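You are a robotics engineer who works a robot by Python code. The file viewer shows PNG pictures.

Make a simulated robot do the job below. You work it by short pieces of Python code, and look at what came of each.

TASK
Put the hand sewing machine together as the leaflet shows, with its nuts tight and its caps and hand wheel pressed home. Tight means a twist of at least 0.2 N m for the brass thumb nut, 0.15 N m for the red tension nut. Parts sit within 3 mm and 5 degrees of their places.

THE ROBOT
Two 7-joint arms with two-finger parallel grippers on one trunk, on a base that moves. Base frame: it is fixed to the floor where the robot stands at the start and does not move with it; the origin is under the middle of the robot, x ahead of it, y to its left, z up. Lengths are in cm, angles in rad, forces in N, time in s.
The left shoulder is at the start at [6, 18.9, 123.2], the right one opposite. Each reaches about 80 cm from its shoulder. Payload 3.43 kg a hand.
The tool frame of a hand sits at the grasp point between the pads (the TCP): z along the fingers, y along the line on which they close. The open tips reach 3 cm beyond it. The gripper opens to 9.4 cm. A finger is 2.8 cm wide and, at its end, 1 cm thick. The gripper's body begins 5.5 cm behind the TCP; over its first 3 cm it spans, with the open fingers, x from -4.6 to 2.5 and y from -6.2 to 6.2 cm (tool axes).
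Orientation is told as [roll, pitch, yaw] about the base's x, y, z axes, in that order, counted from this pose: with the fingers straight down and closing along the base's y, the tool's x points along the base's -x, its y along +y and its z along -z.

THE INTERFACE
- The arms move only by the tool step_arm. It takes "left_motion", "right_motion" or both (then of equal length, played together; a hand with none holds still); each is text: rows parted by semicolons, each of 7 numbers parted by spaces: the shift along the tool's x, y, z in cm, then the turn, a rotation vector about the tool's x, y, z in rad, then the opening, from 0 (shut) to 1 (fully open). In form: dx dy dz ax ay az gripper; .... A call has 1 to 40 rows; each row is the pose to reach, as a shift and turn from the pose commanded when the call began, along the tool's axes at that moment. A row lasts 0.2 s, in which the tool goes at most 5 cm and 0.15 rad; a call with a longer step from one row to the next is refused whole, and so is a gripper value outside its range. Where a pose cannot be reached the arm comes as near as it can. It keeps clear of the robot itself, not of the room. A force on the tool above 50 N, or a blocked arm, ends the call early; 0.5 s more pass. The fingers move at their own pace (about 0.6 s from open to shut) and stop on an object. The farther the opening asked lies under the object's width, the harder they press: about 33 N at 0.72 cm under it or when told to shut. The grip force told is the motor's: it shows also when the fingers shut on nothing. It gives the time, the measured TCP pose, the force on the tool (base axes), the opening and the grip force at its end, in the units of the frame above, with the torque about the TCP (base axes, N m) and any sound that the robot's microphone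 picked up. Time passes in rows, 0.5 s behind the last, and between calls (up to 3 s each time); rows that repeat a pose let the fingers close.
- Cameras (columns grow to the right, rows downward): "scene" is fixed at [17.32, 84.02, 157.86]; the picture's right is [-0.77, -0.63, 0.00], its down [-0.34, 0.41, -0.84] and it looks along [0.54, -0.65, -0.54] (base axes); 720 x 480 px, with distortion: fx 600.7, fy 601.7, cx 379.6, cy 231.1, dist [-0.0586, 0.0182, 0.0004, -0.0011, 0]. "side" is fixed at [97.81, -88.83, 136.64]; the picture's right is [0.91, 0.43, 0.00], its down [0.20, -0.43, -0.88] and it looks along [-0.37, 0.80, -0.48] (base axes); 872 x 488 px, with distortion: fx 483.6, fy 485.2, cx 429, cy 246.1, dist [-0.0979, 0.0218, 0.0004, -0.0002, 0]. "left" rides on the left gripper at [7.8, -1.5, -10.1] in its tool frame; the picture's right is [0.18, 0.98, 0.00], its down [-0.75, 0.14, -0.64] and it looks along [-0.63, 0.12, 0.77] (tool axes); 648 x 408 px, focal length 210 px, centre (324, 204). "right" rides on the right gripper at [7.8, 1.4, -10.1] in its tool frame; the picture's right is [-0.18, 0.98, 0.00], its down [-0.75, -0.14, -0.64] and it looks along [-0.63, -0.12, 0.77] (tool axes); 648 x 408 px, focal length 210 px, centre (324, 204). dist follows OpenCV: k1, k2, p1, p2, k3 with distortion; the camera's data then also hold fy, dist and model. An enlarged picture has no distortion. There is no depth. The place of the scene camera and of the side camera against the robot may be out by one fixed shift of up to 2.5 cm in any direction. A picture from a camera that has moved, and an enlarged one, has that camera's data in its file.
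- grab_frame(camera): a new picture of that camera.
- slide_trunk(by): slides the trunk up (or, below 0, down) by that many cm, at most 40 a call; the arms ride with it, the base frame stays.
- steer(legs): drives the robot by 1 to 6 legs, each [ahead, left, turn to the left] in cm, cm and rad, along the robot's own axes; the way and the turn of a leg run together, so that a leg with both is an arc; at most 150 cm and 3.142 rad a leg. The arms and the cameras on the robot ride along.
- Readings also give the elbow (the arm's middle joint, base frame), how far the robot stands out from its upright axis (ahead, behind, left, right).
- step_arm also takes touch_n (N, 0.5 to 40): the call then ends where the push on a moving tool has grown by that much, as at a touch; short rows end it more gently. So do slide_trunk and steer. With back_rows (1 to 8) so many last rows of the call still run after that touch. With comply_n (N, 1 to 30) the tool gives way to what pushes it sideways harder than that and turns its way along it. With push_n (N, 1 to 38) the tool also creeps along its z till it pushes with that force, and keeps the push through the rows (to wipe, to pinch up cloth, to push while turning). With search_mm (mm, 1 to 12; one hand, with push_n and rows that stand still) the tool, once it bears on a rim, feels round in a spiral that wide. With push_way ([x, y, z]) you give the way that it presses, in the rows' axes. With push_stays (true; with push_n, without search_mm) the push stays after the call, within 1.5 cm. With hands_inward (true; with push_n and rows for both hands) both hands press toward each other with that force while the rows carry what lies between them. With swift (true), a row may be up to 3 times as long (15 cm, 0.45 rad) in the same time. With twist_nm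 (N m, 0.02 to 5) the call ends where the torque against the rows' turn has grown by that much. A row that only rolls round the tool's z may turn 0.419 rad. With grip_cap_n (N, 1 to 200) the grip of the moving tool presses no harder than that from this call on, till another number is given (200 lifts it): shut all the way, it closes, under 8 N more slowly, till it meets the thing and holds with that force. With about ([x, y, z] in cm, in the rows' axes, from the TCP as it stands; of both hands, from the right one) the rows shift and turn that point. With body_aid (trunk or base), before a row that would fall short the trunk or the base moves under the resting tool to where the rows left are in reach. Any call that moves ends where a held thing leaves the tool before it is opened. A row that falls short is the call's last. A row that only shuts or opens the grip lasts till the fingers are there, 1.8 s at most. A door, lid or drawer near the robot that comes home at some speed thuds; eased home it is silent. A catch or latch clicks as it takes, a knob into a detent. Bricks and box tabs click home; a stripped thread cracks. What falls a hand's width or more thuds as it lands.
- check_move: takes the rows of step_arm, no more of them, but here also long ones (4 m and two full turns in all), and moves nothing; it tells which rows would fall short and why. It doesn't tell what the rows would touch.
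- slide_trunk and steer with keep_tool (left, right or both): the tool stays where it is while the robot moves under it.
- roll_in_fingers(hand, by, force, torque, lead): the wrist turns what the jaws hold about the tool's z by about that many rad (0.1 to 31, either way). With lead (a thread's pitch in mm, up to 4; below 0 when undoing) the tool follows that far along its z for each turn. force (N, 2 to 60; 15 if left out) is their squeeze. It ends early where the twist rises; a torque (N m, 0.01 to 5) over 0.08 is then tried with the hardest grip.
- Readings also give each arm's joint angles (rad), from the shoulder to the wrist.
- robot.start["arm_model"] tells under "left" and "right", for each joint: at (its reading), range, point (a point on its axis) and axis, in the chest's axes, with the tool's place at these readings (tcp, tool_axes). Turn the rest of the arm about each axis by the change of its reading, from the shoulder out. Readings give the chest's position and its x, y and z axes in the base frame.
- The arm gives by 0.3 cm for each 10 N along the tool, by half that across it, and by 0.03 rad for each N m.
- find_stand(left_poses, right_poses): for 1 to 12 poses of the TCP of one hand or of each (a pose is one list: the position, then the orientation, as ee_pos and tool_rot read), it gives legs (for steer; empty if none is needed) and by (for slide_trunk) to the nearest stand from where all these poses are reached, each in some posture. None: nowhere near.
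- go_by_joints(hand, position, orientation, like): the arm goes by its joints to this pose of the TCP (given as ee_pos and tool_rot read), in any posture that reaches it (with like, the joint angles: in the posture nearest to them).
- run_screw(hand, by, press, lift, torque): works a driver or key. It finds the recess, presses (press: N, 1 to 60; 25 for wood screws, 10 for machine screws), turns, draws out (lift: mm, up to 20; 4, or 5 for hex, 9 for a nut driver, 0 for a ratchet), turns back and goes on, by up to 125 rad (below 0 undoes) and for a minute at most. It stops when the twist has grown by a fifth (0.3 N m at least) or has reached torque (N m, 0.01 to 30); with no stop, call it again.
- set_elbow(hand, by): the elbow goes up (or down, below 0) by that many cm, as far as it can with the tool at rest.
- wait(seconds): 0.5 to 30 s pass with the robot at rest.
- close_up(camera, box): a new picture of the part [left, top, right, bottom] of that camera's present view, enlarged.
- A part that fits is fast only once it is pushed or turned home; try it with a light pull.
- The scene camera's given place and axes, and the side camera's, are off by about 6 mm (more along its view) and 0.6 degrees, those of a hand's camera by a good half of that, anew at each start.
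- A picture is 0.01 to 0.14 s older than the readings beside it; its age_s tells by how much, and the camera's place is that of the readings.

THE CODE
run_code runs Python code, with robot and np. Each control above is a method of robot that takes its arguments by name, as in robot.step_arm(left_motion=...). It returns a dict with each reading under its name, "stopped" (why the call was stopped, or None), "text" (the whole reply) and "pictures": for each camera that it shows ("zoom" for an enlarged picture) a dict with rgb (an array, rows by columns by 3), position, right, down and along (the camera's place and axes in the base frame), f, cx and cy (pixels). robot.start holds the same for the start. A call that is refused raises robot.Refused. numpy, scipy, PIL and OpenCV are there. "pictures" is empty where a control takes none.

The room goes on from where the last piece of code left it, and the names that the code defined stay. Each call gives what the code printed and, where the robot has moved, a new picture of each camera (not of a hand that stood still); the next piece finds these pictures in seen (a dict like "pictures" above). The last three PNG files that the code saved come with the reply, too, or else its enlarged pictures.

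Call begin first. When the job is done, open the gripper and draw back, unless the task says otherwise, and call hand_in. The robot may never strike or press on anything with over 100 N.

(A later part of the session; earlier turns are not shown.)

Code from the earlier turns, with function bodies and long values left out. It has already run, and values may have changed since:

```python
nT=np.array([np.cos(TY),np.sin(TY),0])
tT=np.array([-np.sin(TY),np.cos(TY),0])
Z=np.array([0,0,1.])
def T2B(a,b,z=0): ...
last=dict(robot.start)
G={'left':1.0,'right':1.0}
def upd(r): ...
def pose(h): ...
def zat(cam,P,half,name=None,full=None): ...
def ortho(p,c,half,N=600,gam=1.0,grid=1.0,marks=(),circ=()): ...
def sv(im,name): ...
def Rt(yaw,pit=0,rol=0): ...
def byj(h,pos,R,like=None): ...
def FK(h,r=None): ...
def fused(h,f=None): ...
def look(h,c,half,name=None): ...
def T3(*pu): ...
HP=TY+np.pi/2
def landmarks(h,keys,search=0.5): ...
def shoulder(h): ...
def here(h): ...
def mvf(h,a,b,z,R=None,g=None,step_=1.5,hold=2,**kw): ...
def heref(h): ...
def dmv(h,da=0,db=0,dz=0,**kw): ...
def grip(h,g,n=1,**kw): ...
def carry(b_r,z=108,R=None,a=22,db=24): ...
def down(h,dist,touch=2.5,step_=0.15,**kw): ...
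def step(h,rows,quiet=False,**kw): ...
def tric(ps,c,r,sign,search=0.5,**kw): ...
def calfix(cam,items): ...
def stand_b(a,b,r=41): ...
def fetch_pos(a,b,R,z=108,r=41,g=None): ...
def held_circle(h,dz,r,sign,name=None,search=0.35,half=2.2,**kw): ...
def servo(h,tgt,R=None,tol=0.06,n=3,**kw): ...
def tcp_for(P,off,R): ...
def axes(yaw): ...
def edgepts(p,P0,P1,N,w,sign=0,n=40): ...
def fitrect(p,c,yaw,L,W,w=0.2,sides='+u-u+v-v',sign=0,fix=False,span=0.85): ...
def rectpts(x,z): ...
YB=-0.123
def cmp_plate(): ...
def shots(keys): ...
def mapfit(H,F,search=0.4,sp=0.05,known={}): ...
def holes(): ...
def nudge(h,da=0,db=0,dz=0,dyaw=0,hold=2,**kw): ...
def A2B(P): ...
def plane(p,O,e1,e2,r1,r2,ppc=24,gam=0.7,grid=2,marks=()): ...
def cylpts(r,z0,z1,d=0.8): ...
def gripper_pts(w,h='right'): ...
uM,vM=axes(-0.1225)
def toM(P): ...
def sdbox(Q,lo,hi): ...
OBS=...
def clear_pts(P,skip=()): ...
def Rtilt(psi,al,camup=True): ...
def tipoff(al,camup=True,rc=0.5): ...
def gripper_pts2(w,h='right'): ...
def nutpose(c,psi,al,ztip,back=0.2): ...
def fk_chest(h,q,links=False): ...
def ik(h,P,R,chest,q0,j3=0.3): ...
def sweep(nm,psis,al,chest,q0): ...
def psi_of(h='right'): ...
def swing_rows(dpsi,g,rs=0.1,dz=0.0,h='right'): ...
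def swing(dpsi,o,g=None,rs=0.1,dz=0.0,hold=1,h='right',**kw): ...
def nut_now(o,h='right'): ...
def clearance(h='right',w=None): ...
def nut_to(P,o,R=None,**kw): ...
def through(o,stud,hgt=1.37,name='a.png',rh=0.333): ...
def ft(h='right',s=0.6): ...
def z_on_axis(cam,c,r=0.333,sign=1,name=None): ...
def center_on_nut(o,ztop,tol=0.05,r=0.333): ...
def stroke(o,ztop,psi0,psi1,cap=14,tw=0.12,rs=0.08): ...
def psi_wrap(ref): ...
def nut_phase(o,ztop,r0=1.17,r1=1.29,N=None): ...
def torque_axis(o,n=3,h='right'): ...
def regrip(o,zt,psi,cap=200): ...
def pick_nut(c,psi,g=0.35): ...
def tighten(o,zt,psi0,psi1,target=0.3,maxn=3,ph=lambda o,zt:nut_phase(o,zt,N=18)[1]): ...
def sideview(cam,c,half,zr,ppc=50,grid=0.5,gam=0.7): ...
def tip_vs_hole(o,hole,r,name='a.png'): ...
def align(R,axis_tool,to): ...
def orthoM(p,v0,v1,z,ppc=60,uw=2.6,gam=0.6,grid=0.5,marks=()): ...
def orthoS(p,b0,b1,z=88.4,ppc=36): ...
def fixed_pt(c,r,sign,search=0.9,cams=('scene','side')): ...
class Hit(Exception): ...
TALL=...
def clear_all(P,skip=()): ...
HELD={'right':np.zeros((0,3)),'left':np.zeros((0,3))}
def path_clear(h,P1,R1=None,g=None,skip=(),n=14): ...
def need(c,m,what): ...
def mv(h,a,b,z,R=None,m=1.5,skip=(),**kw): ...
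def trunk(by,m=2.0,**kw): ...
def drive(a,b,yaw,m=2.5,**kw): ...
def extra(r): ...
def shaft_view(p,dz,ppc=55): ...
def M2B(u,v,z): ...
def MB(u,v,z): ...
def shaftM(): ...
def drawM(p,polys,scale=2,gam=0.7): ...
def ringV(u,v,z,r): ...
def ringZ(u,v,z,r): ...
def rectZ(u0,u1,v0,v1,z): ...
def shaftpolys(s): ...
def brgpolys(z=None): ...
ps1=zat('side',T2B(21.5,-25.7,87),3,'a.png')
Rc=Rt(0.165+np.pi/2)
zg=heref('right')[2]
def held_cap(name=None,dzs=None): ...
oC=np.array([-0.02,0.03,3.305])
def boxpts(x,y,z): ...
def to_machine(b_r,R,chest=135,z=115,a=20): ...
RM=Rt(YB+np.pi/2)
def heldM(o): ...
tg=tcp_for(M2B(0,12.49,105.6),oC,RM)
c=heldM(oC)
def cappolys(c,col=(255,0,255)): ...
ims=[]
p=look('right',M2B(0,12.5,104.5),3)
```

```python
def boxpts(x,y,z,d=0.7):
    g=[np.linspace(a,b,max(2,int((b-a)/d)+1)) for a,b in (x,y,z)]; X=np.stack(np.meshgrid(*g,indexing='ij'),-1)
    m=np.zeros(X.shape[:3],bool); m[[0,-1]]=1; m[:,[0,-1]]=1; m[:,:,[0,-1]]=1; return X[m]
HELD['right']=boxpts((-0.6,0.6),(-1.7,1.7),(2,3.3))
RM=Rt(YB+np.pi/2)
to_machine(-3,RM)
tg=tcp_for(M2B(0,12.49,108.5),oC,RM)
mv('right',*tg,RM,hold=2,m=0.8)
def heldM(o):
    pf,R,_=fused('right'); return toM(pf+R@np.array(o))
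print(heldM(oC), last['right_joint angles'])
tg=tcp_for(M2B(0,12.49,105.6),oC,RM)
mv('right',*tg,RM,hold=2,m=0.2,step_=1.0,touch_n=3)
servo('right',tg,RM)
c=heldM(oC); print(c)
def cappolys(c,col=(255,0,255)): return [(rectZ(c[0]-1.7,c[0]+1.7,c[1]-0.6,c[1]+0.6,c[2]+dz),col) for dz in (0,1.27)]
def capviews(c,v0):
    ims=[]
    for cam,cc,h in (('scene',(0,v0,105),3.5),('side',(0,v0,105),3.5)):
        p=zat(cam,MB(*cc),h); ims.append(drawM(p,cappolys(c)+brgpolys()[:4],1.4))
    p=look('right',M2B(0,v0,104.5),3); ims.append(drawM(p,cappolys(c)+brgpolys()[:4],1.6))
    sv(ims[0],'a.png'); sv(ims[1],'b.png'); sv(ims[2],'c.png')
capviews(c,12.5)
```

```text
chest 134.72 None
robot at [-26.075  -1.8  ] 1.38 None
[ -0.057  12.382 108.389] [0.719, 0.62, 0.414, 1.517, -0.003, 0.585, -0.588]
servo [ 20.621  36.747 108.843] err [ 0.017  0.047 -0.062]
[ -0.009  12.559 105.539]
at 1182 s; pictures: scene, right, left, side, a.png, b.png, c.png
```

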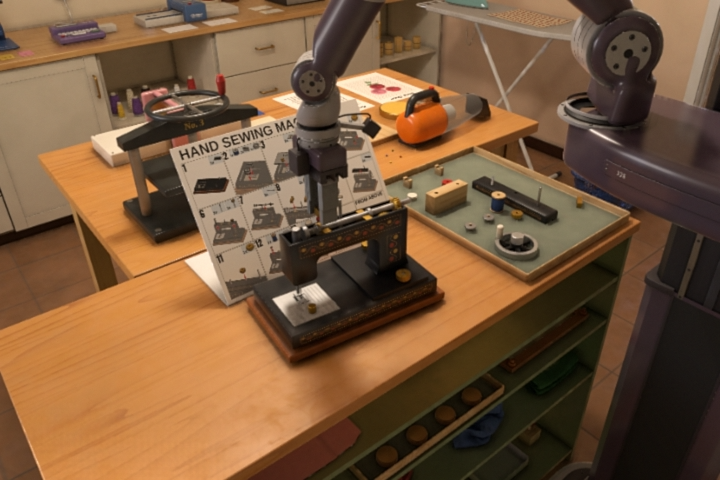

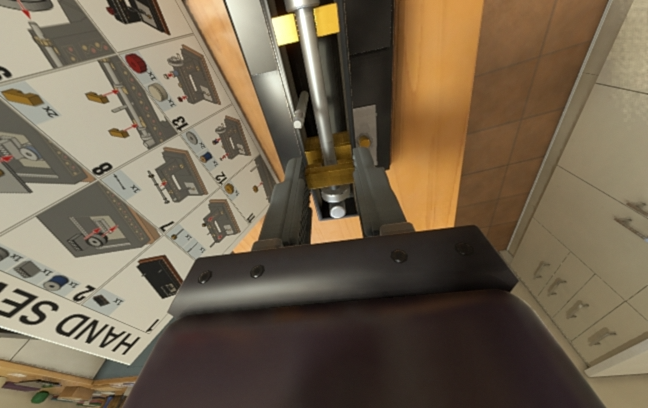

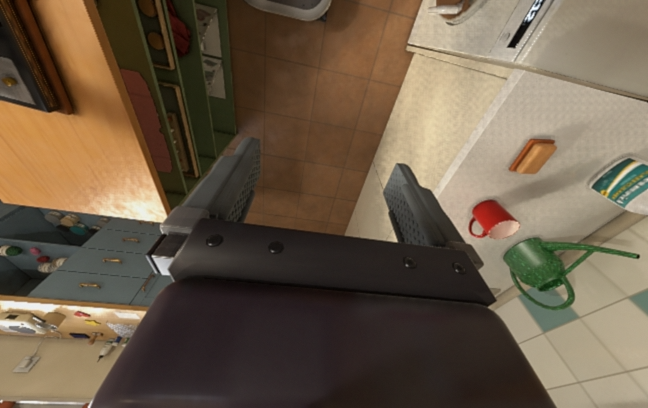

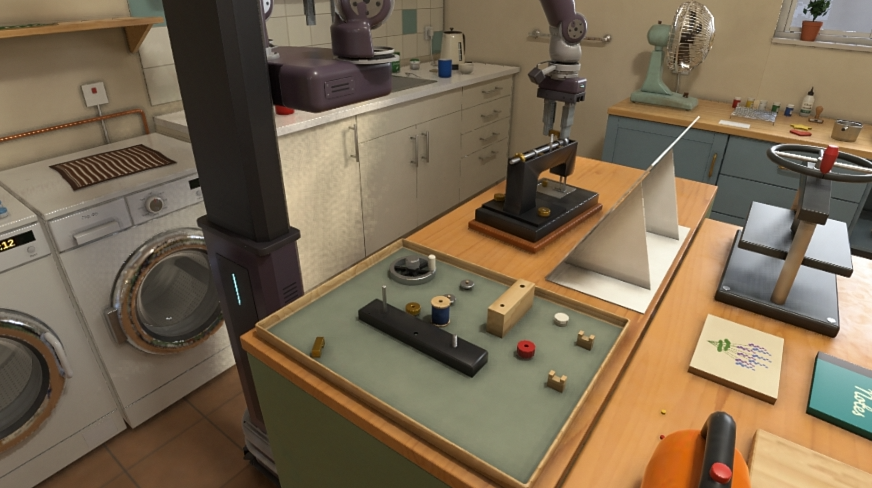

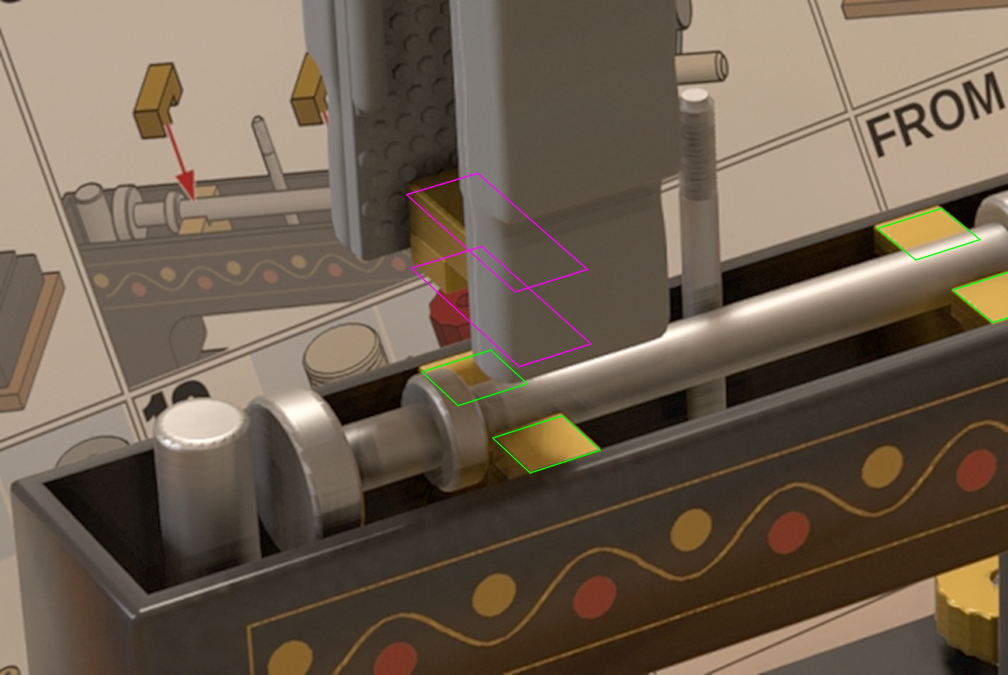

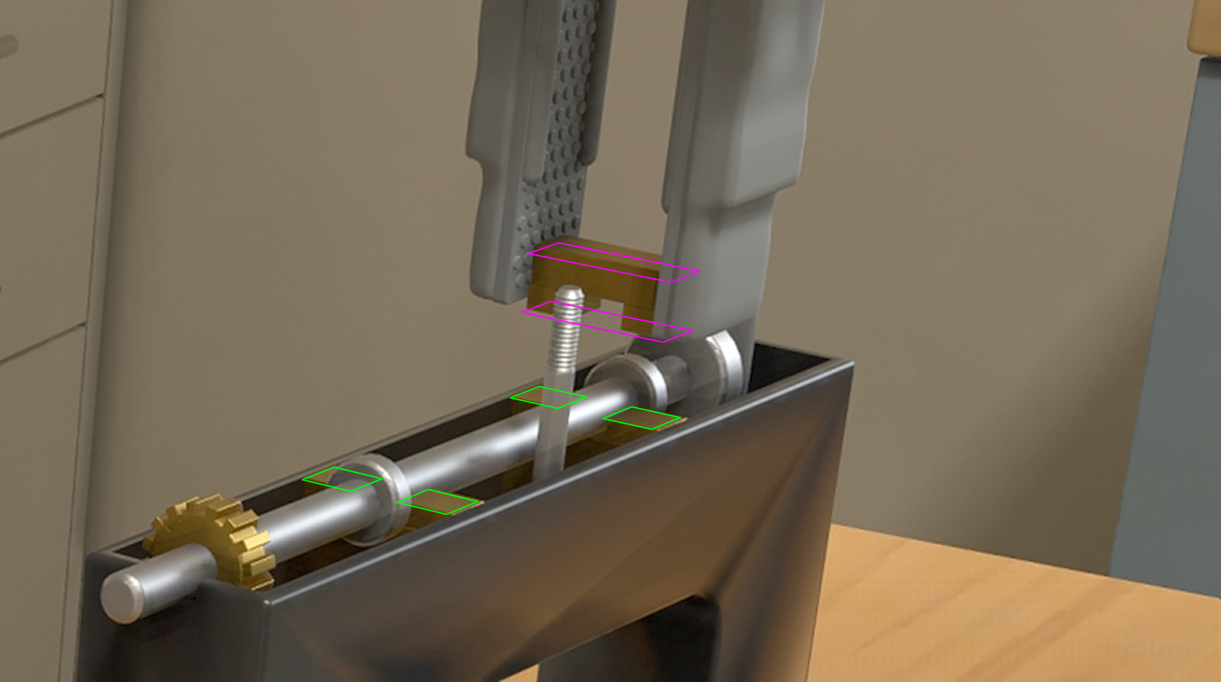

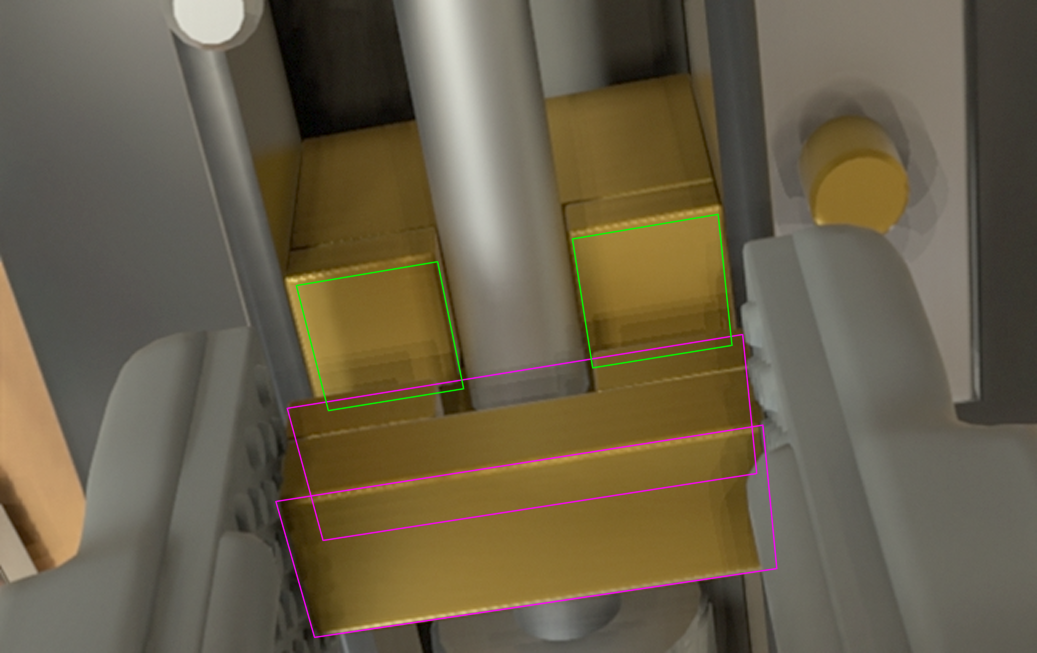

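```python
def nudgeM(du=0,dv=0,dz=0,h='right',**kw):
    d=du*uM+dv*vM; return nudge(h,d@nT,d@tT,dz,**kw)
nudgeM(0.05,-0.12,-0.6)
print(heldM(oC))
r=down('right',1.6,touch=3,step_=0.07)
c=heldM(oC); print(c, ft())
capviews(c,12.5)
```

```text
[  0.141  12.408 105.039]
  stop: stopped in row 22 (right hand): the force on the tool changed by as much as was asked; the
at [ 20.735  36.575 107.06 ] F [-0.2, 0.1, 1.9] touched
[  0.136  12.402 103.755] (array([ 0.255, -0.255,  1.7  ]), array([ 0.039, -0.043,  0.   ]))
at 1188 s; pictures: scene, right, side, a.png, b.png, c.png
```

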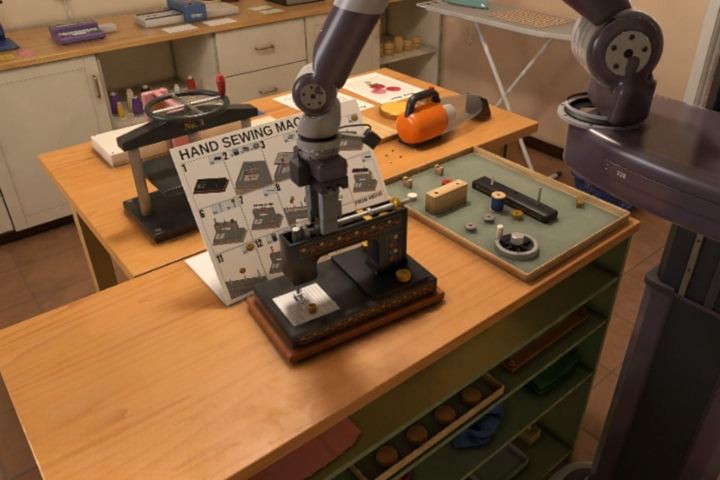

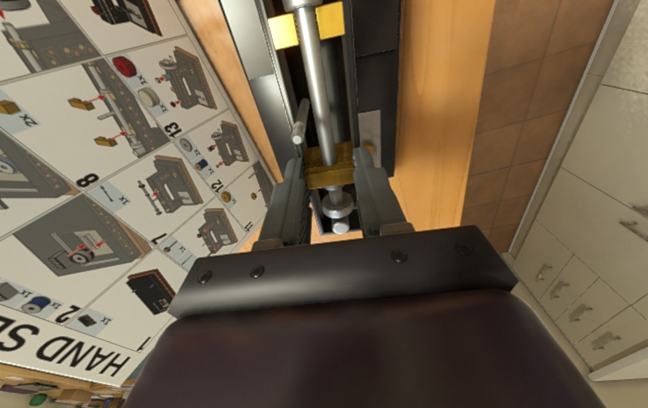

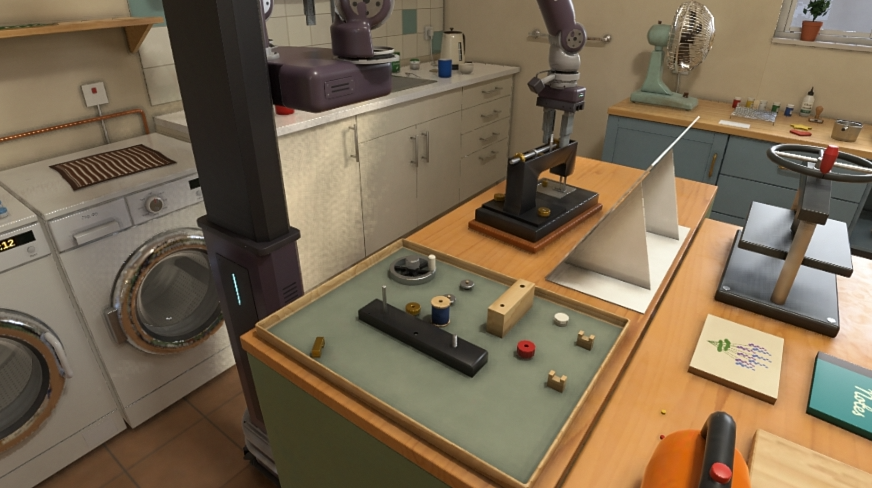

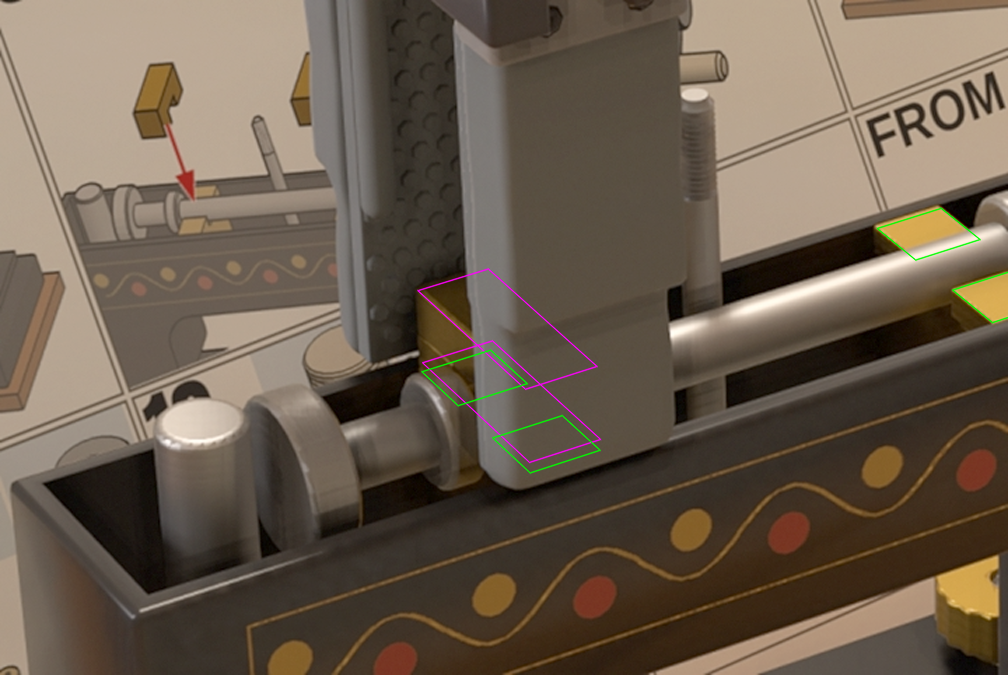

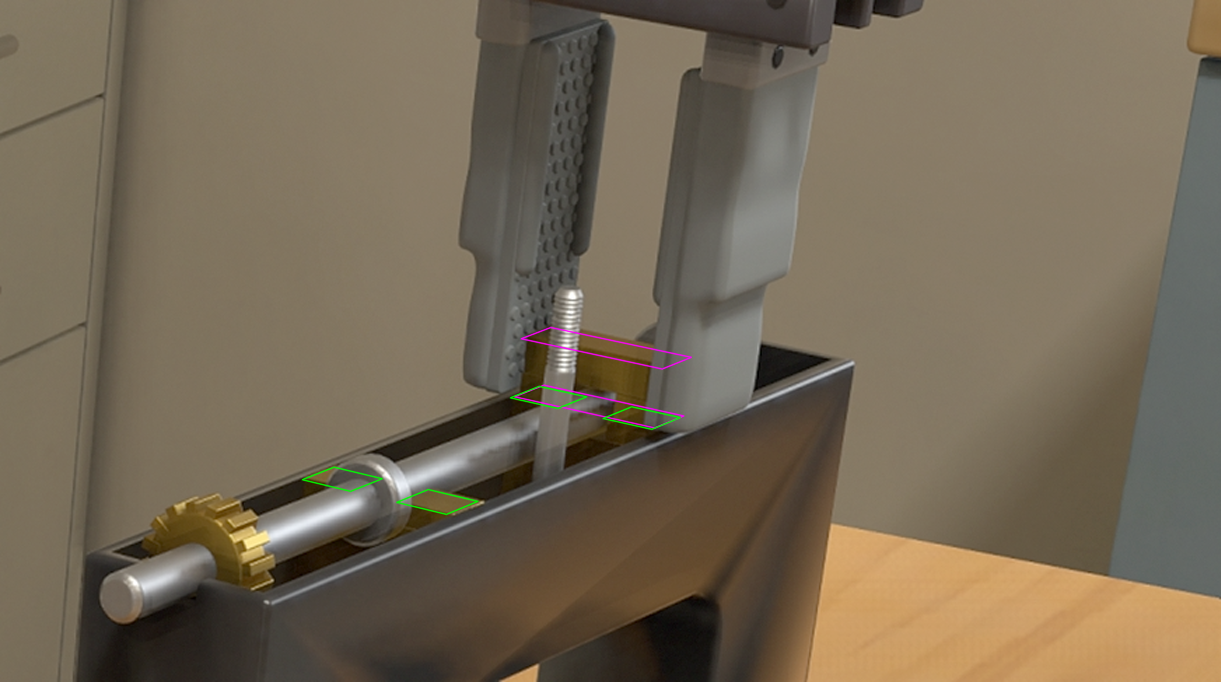

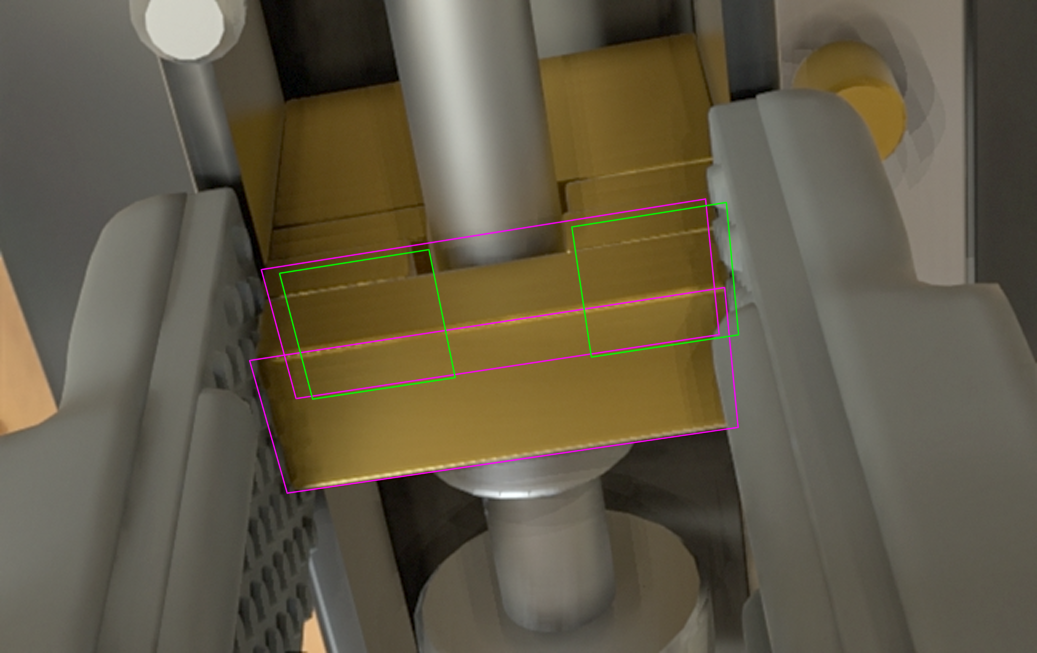

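```python
def press(h,F,rows=8,**kw):
    r=step(h,[[0,0,0,0,0,0,G[h]]]*rows,quiet=True,push_n=F,**kw)
    print('press',F,'at',heref(h),'F',r[h+'_ft_force'],'w',r[h+'_gripper_width']); return r
nudgeM(-0.08,0.02,0.08)
print(heldM(oC),ft()[0])
down('right',0.4,touch=3,step_=0.05)
for F in (8,16,25):
    r=press('right',F); print(heldM(oC))
print(r['text'][-400:])
c=heldM(oC)
capviews(c,12.5)
```

```text
[  0.023  12.527 103.785] [-0.805  0.45  -1.3  ]
  stop: stopped in row 6 (right hand): the force on the tool changed by as much as was asked; the 
at [ 20.644  36.605 107.119] F [0.0, 0.1, -0.1] touched
press 8 at [ 20.657  36.625 107.095] F [0.2, 0.0, 8.1] w 3.3
[  0.055  12.446 103.79 ]
  >> heard: snap
press 16 at [ 20.646  36.719 107.048] F [-0.7, -1.5, 15.8] w 3.3
[  0.04   12.531 103.743]
press 25 at [ 20.648  36.684 107.073] F [-1.4, -1.9, 24.5] w 3.3
[  0.045  12.513 103.768]
1, -0.606]
right_elbow: [65.52, 11.7, 149.53]
right joints allow a turn about the tool's z of: [3.491, -2.269]
trunk travel left (down, up): [-91.9, 7.1]
robot x, y, heading: [24.78, -7.0, 1.381]
stands out: [43.4, 25.8, 26.5, 52.6]
chest position: [24.52, -6.96, 134.71]
chest axes: [[0.1892, 0.9819, 0.0011], [-0.9819, 0.1892, -0.0014], [-0.0016, -0.0009, 1.0]]
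stops so far: 1, the hardest at 58 N
at 1197 s; pictures: scene, side, a.png, b.png, c.png
```

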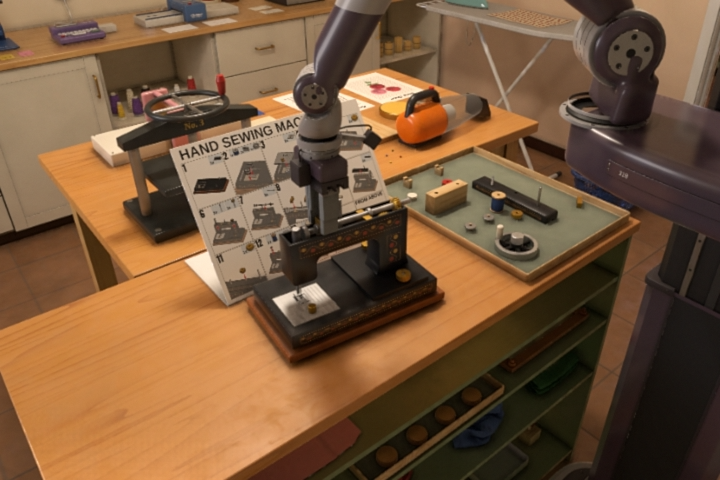

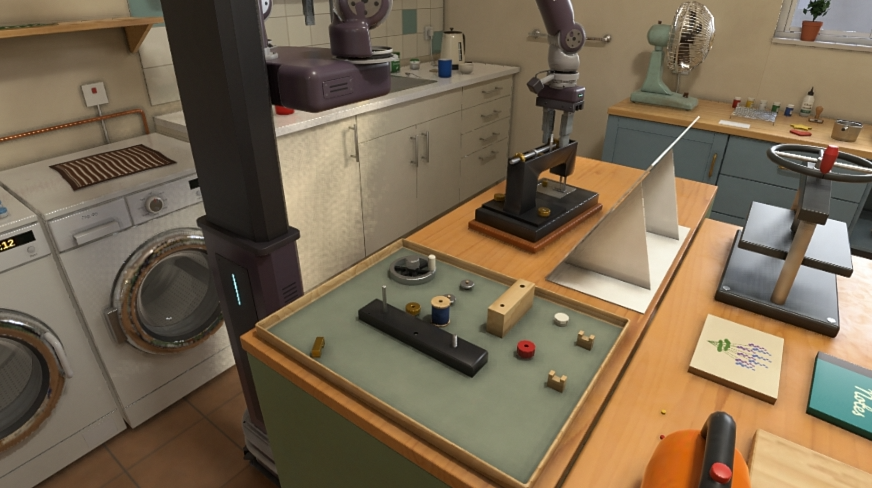

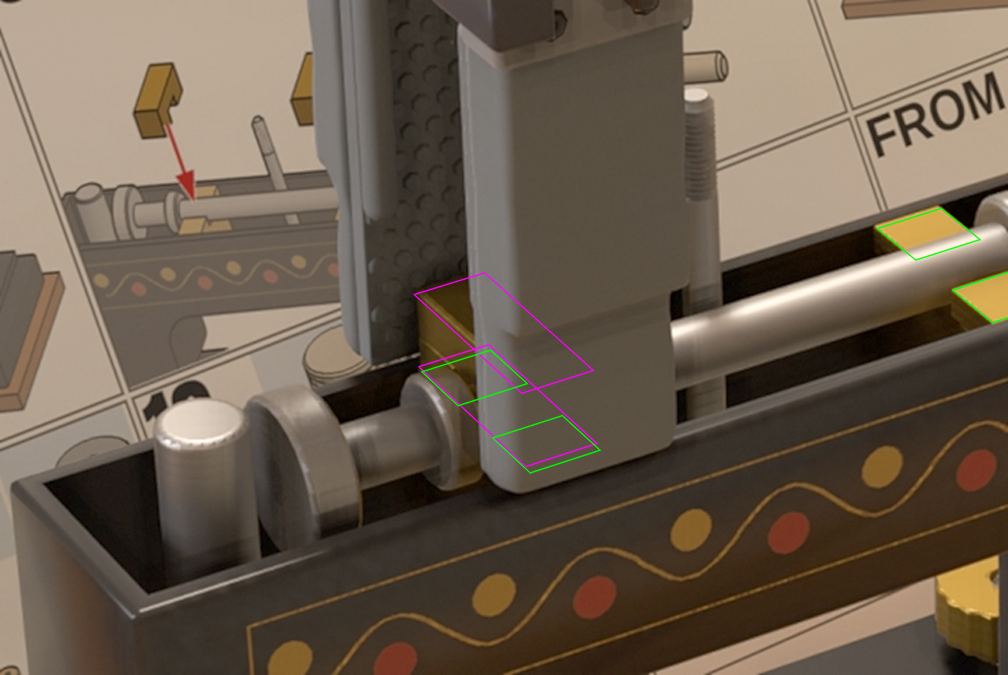

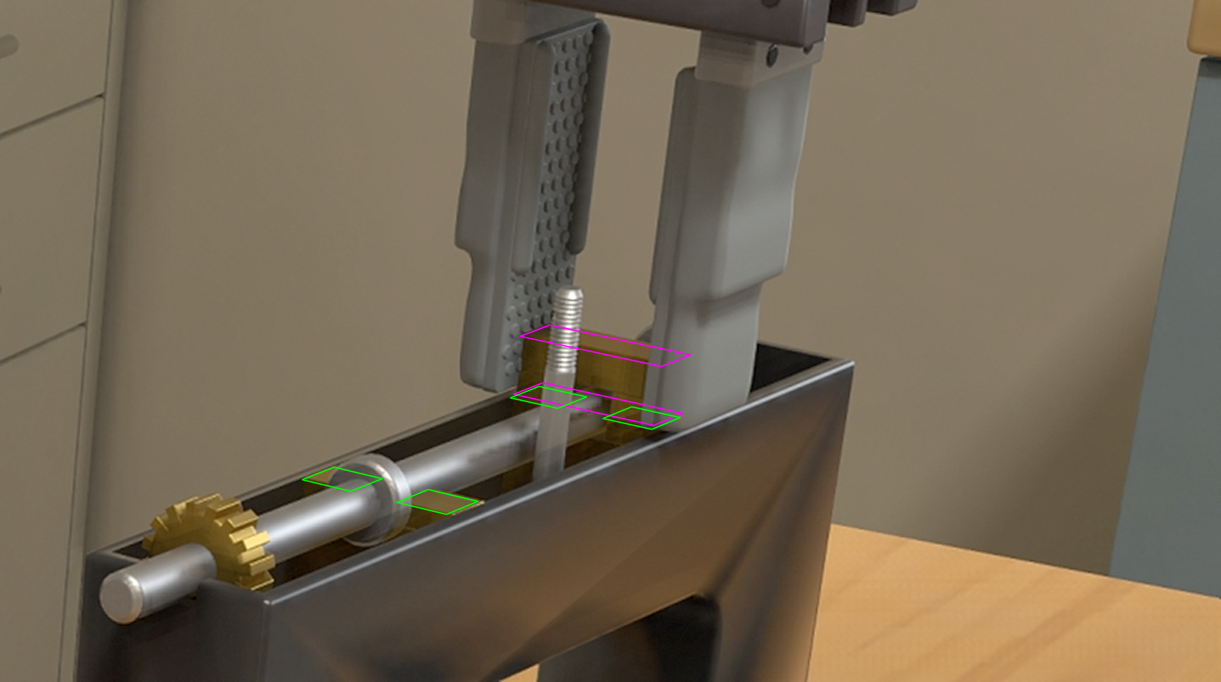

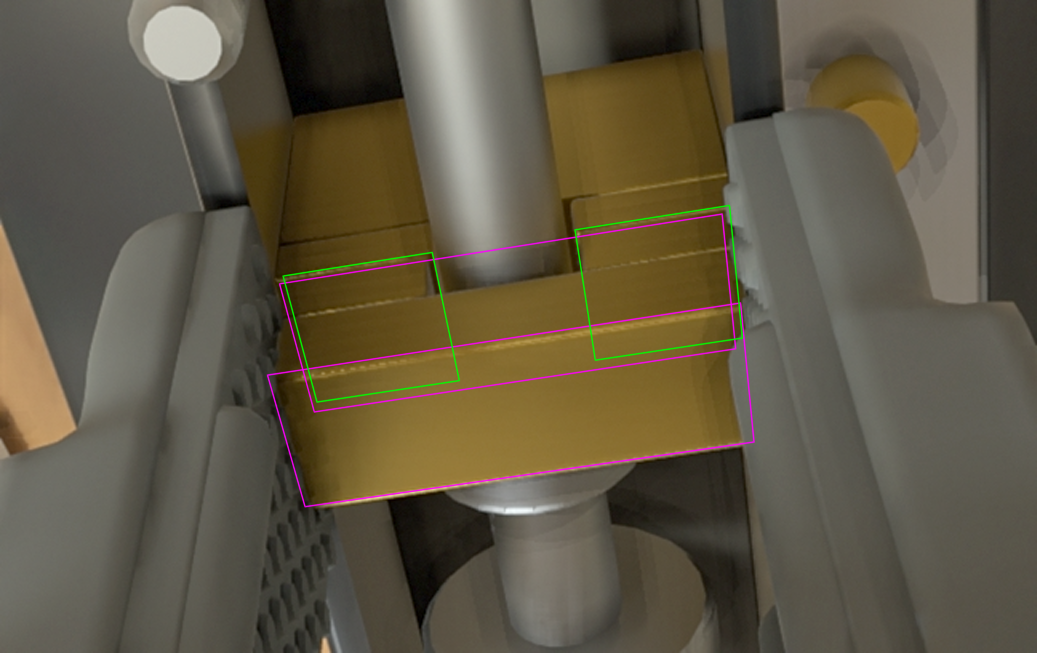

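```python
print(ft()[0])
nudge('right',dz=0.02); print(ft()[0])
r=down('right',-0.5,touch=3,step_=0.04); print(ft()[0], heldM(oC))
nudge('right',dz=-0.03)
grip('right',0.48,n=2)
HELD['right']=np.zeros((0,3))
dmv('right',dz=7,step_=1.5,touch_n=4)
c=np.array([0,12.49,103.72])
capviews(c,12.5)
```

```text
[-1.152 -2.885 23.9  ]
[-0.937 -2.943 22.9  ]
Traceback (most recent call last):
  File "code129", line 3, in <module>
    r=down('right',-0.5,touch=3,step_=0.04); print(ft()[0], heldM(oC))
  File "code31", line 5, in down
    r=step(h,[list(d*i/n)+[0,0,0,G[h]] for i in range(1,n+1)],quiet=True,touch_n=touch,**kw)
  File "code31", line 12, in step
    r=upd(robot.step_arm(**{h+'_motion':fmt(rows)},**kw)); G[h]=rows[-1][6]
          ~~~~~~~~~~~~~~^^^^^^^^^^^^^^^^^^^^^^^^^^^^^^^^
Refused: motion must be text of numbers, spaces and semicolons
at 1199 s; pictures: scene, side
```

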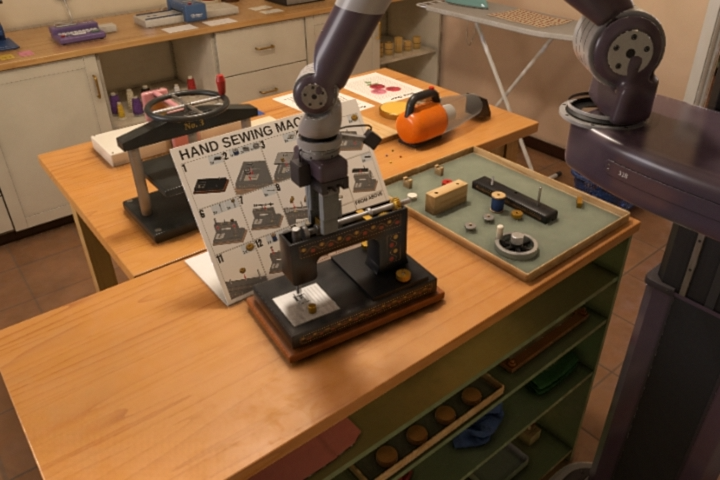

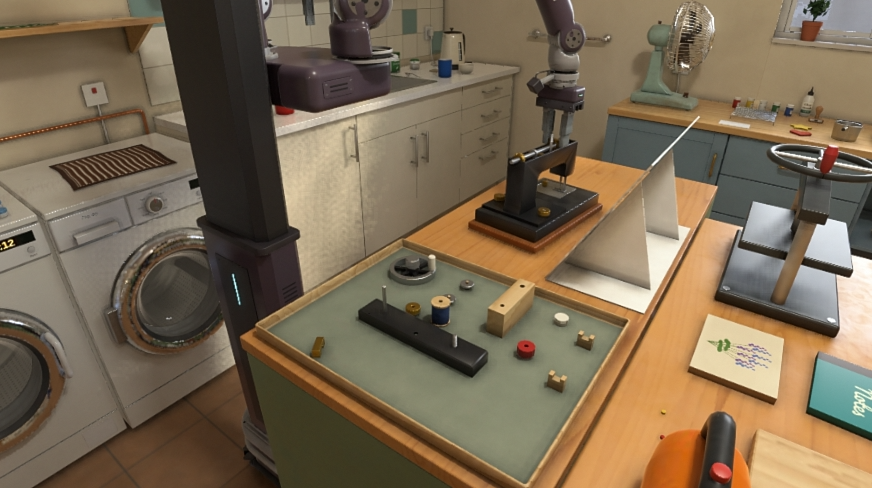

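```python
def unload(h='right',target=0.0,axis=None,n=8,tol=0.8):
    "move along axis (base frame, way of retreat) till the force along it is target (neg = pull)"
    ax=Z if axis is None else axis
    for i in range(n):
        r=upd(robot.wait(seconds=0.5)); f=np.array(r[h+'_mean force'])@ax
        print('  f %.1f z %.2f'%(f,pose(h)[0]@ax))
        if abs(f-target)<tol: break
        d=np.clip((f-target)*0.024,-0.2,0.45); dt=pose(h)[1].T@(ax*d)
        step(h,[list(dt*k/2)+[0,0,0,G[h]] for k in (1,2,2)],quiet=True)
unload(target=-3.0)
print(heldM(oC))
unload(target=0,n=3)
grip('right',0.48,n=2)
HELD['right']=np.zeros((0,3))
dmv('right',dz=7,step_=1.5,touch_n=4)
c=np.array([0,12.49,103.72])
capviews(c,12.5)
```

```text
f 22.2 z 107.03
  f 13.8 z 107.03
  f 4.6 z 107.04
  f 2.7 z 107.04
  f -1.2 z 107.04
  f -1.6 z 107.04
  f -4.1 z 107.04
  f -4.7 z 107.04
[ -0.011  12.481 103.75 ]
  f -4.4 z 107.04
  f 0.9 z 107.04
  f 1.2 z 107.04
right pos [78.15, 21.55, 107.03] rpy [0.004, -0.007, 1.249] F [0.1, -0.1, -0.3] M [-0.02, 0.02, 0.0] w 4.51 gf 0.1 stop: None
at 1216 s; pictures: scene, right, side, a.png, b.png, c.png
```

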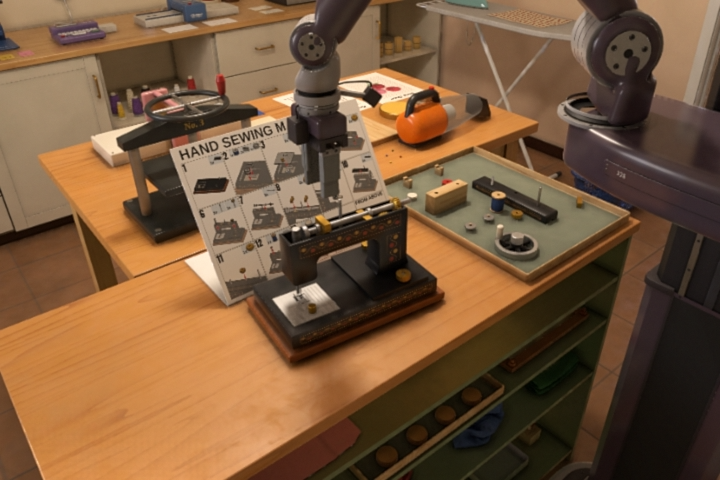

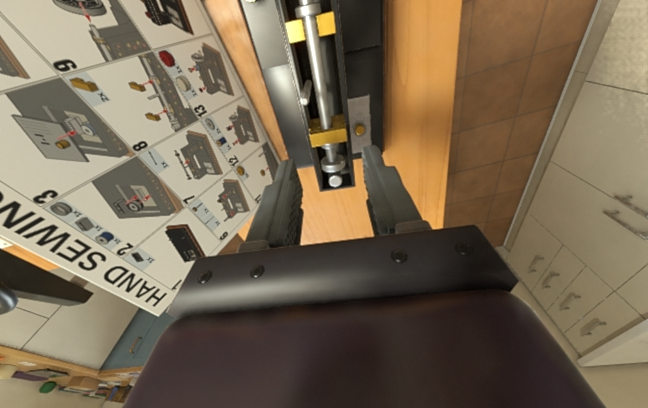

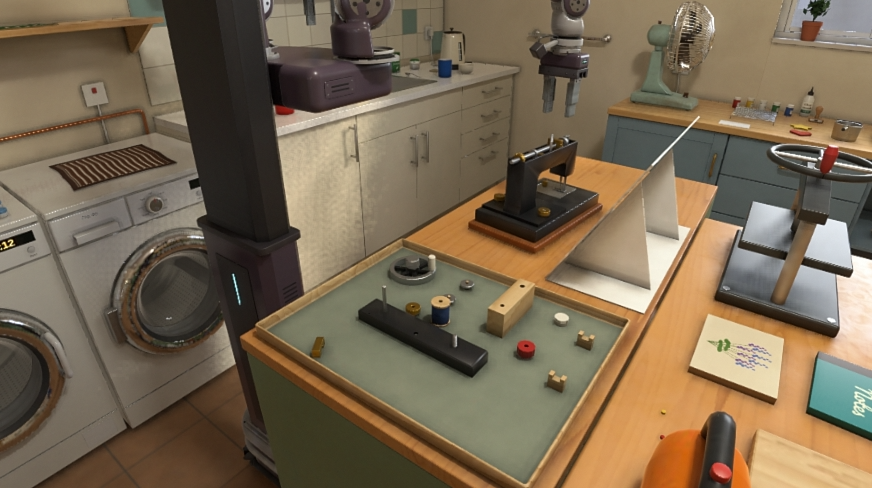

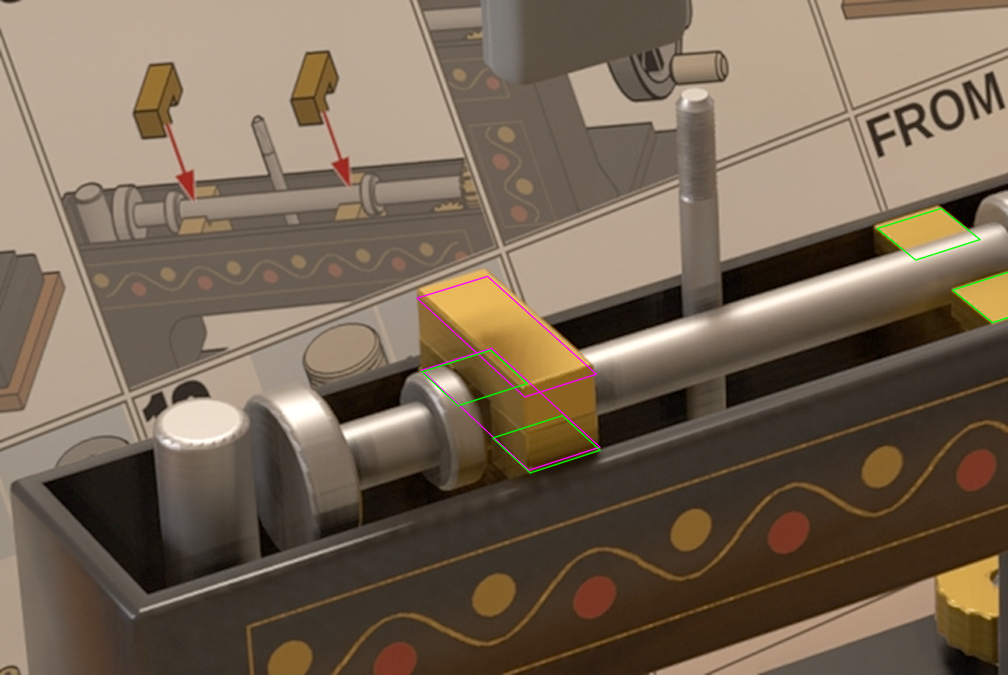

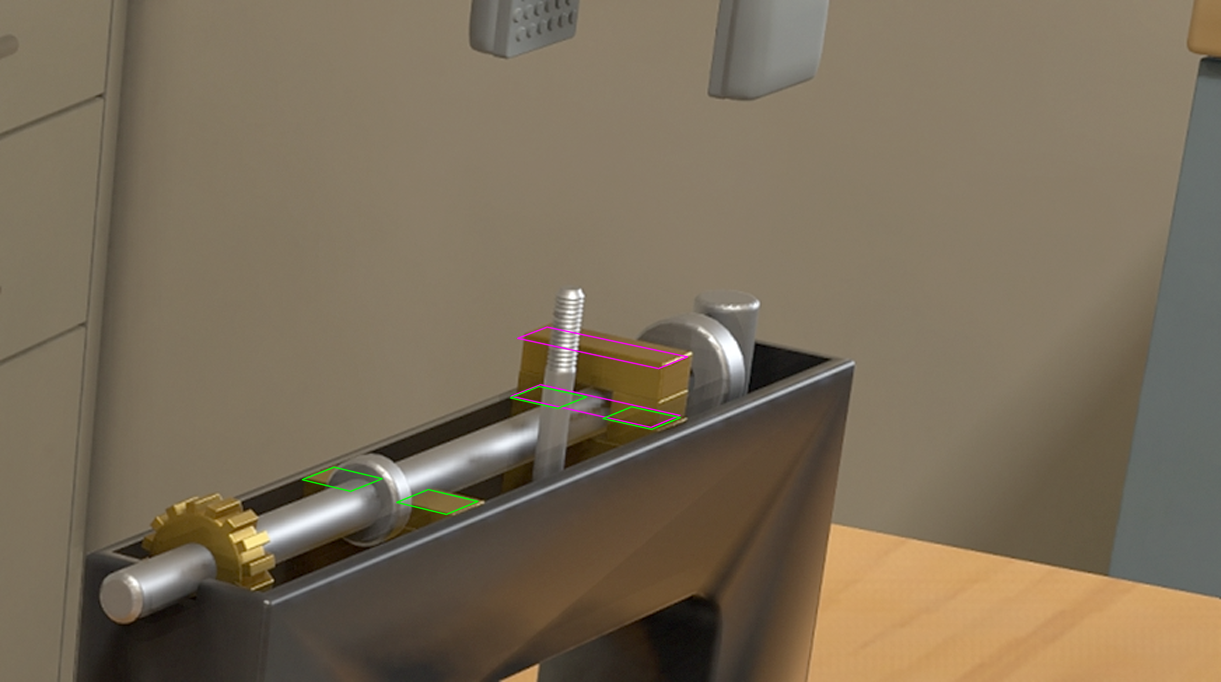

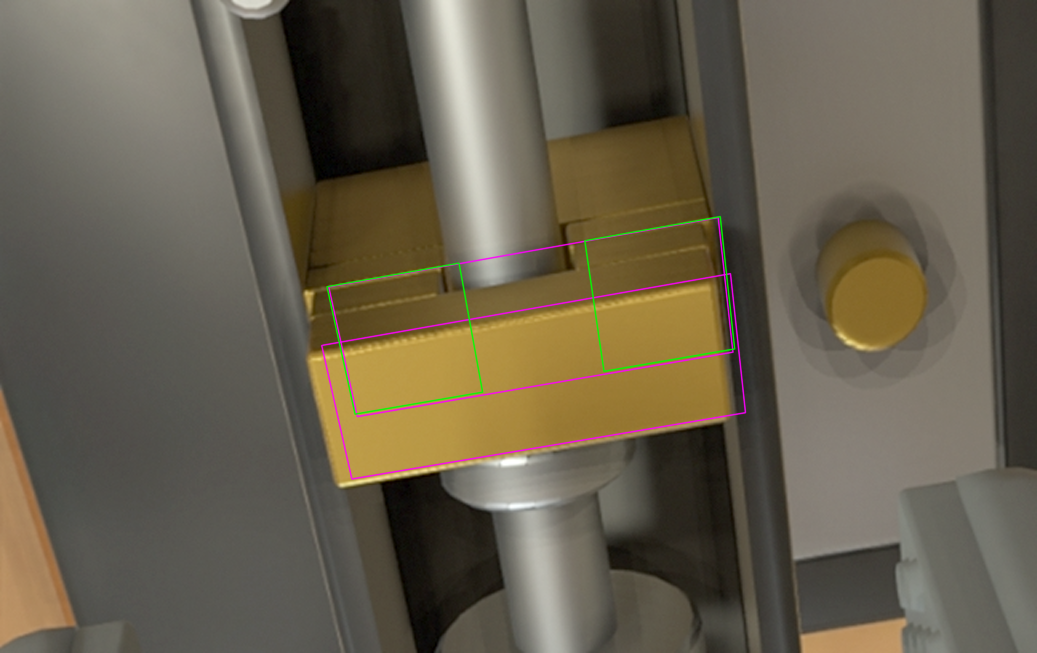

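```python
OBS['capL']=((-1.7,11.9,103.6),(1.7,13.1,105.05))
def to_tray(b_r,R,chest=126,z=115,a=20,g=None):
    t=here('right')
    if t[2]<z-0.5: mv('right',t[0],t[1],z,hold=0,m=0.3)
    s=shoulder('right'); mv('right',a,s[1]+29,max(z,t[2]),R,hold=0,g=g)
    drive(-26,b_r,HP)
    trunk(chest-last['chest position'][2])
Rs=Rt(-0.968+np.pi)
to_tray(-68,Rs,g=0.3)
mv('right',13.66,-32.3,95,Rs,hold=2)
print(last['right_joint angles'])
p=look('right',(13.66,-32.3,87.62),3.5)
f=fitrect(p,(13.66,-32.3,87.62),-0.968,3.39,1.2,0.2); print(f, heref('right'))
sv(ortho(p,(13.66,-32.3,87.62),3.5,600,0.7,0.5),'b.png')
```

```text
robot at [-25.622 -68.293] 1.389 None
chest 125.94 None
[0.613, 0.644, 0.593, 1.632, -0.014, 0.271, -1.189]
[ 13.737 -32.21   -0.963   3.389   1.233   0.003] [ 13.581 -32.171  94.996]
at 1225 s; pictures: scene, right, left, side, b.png
```

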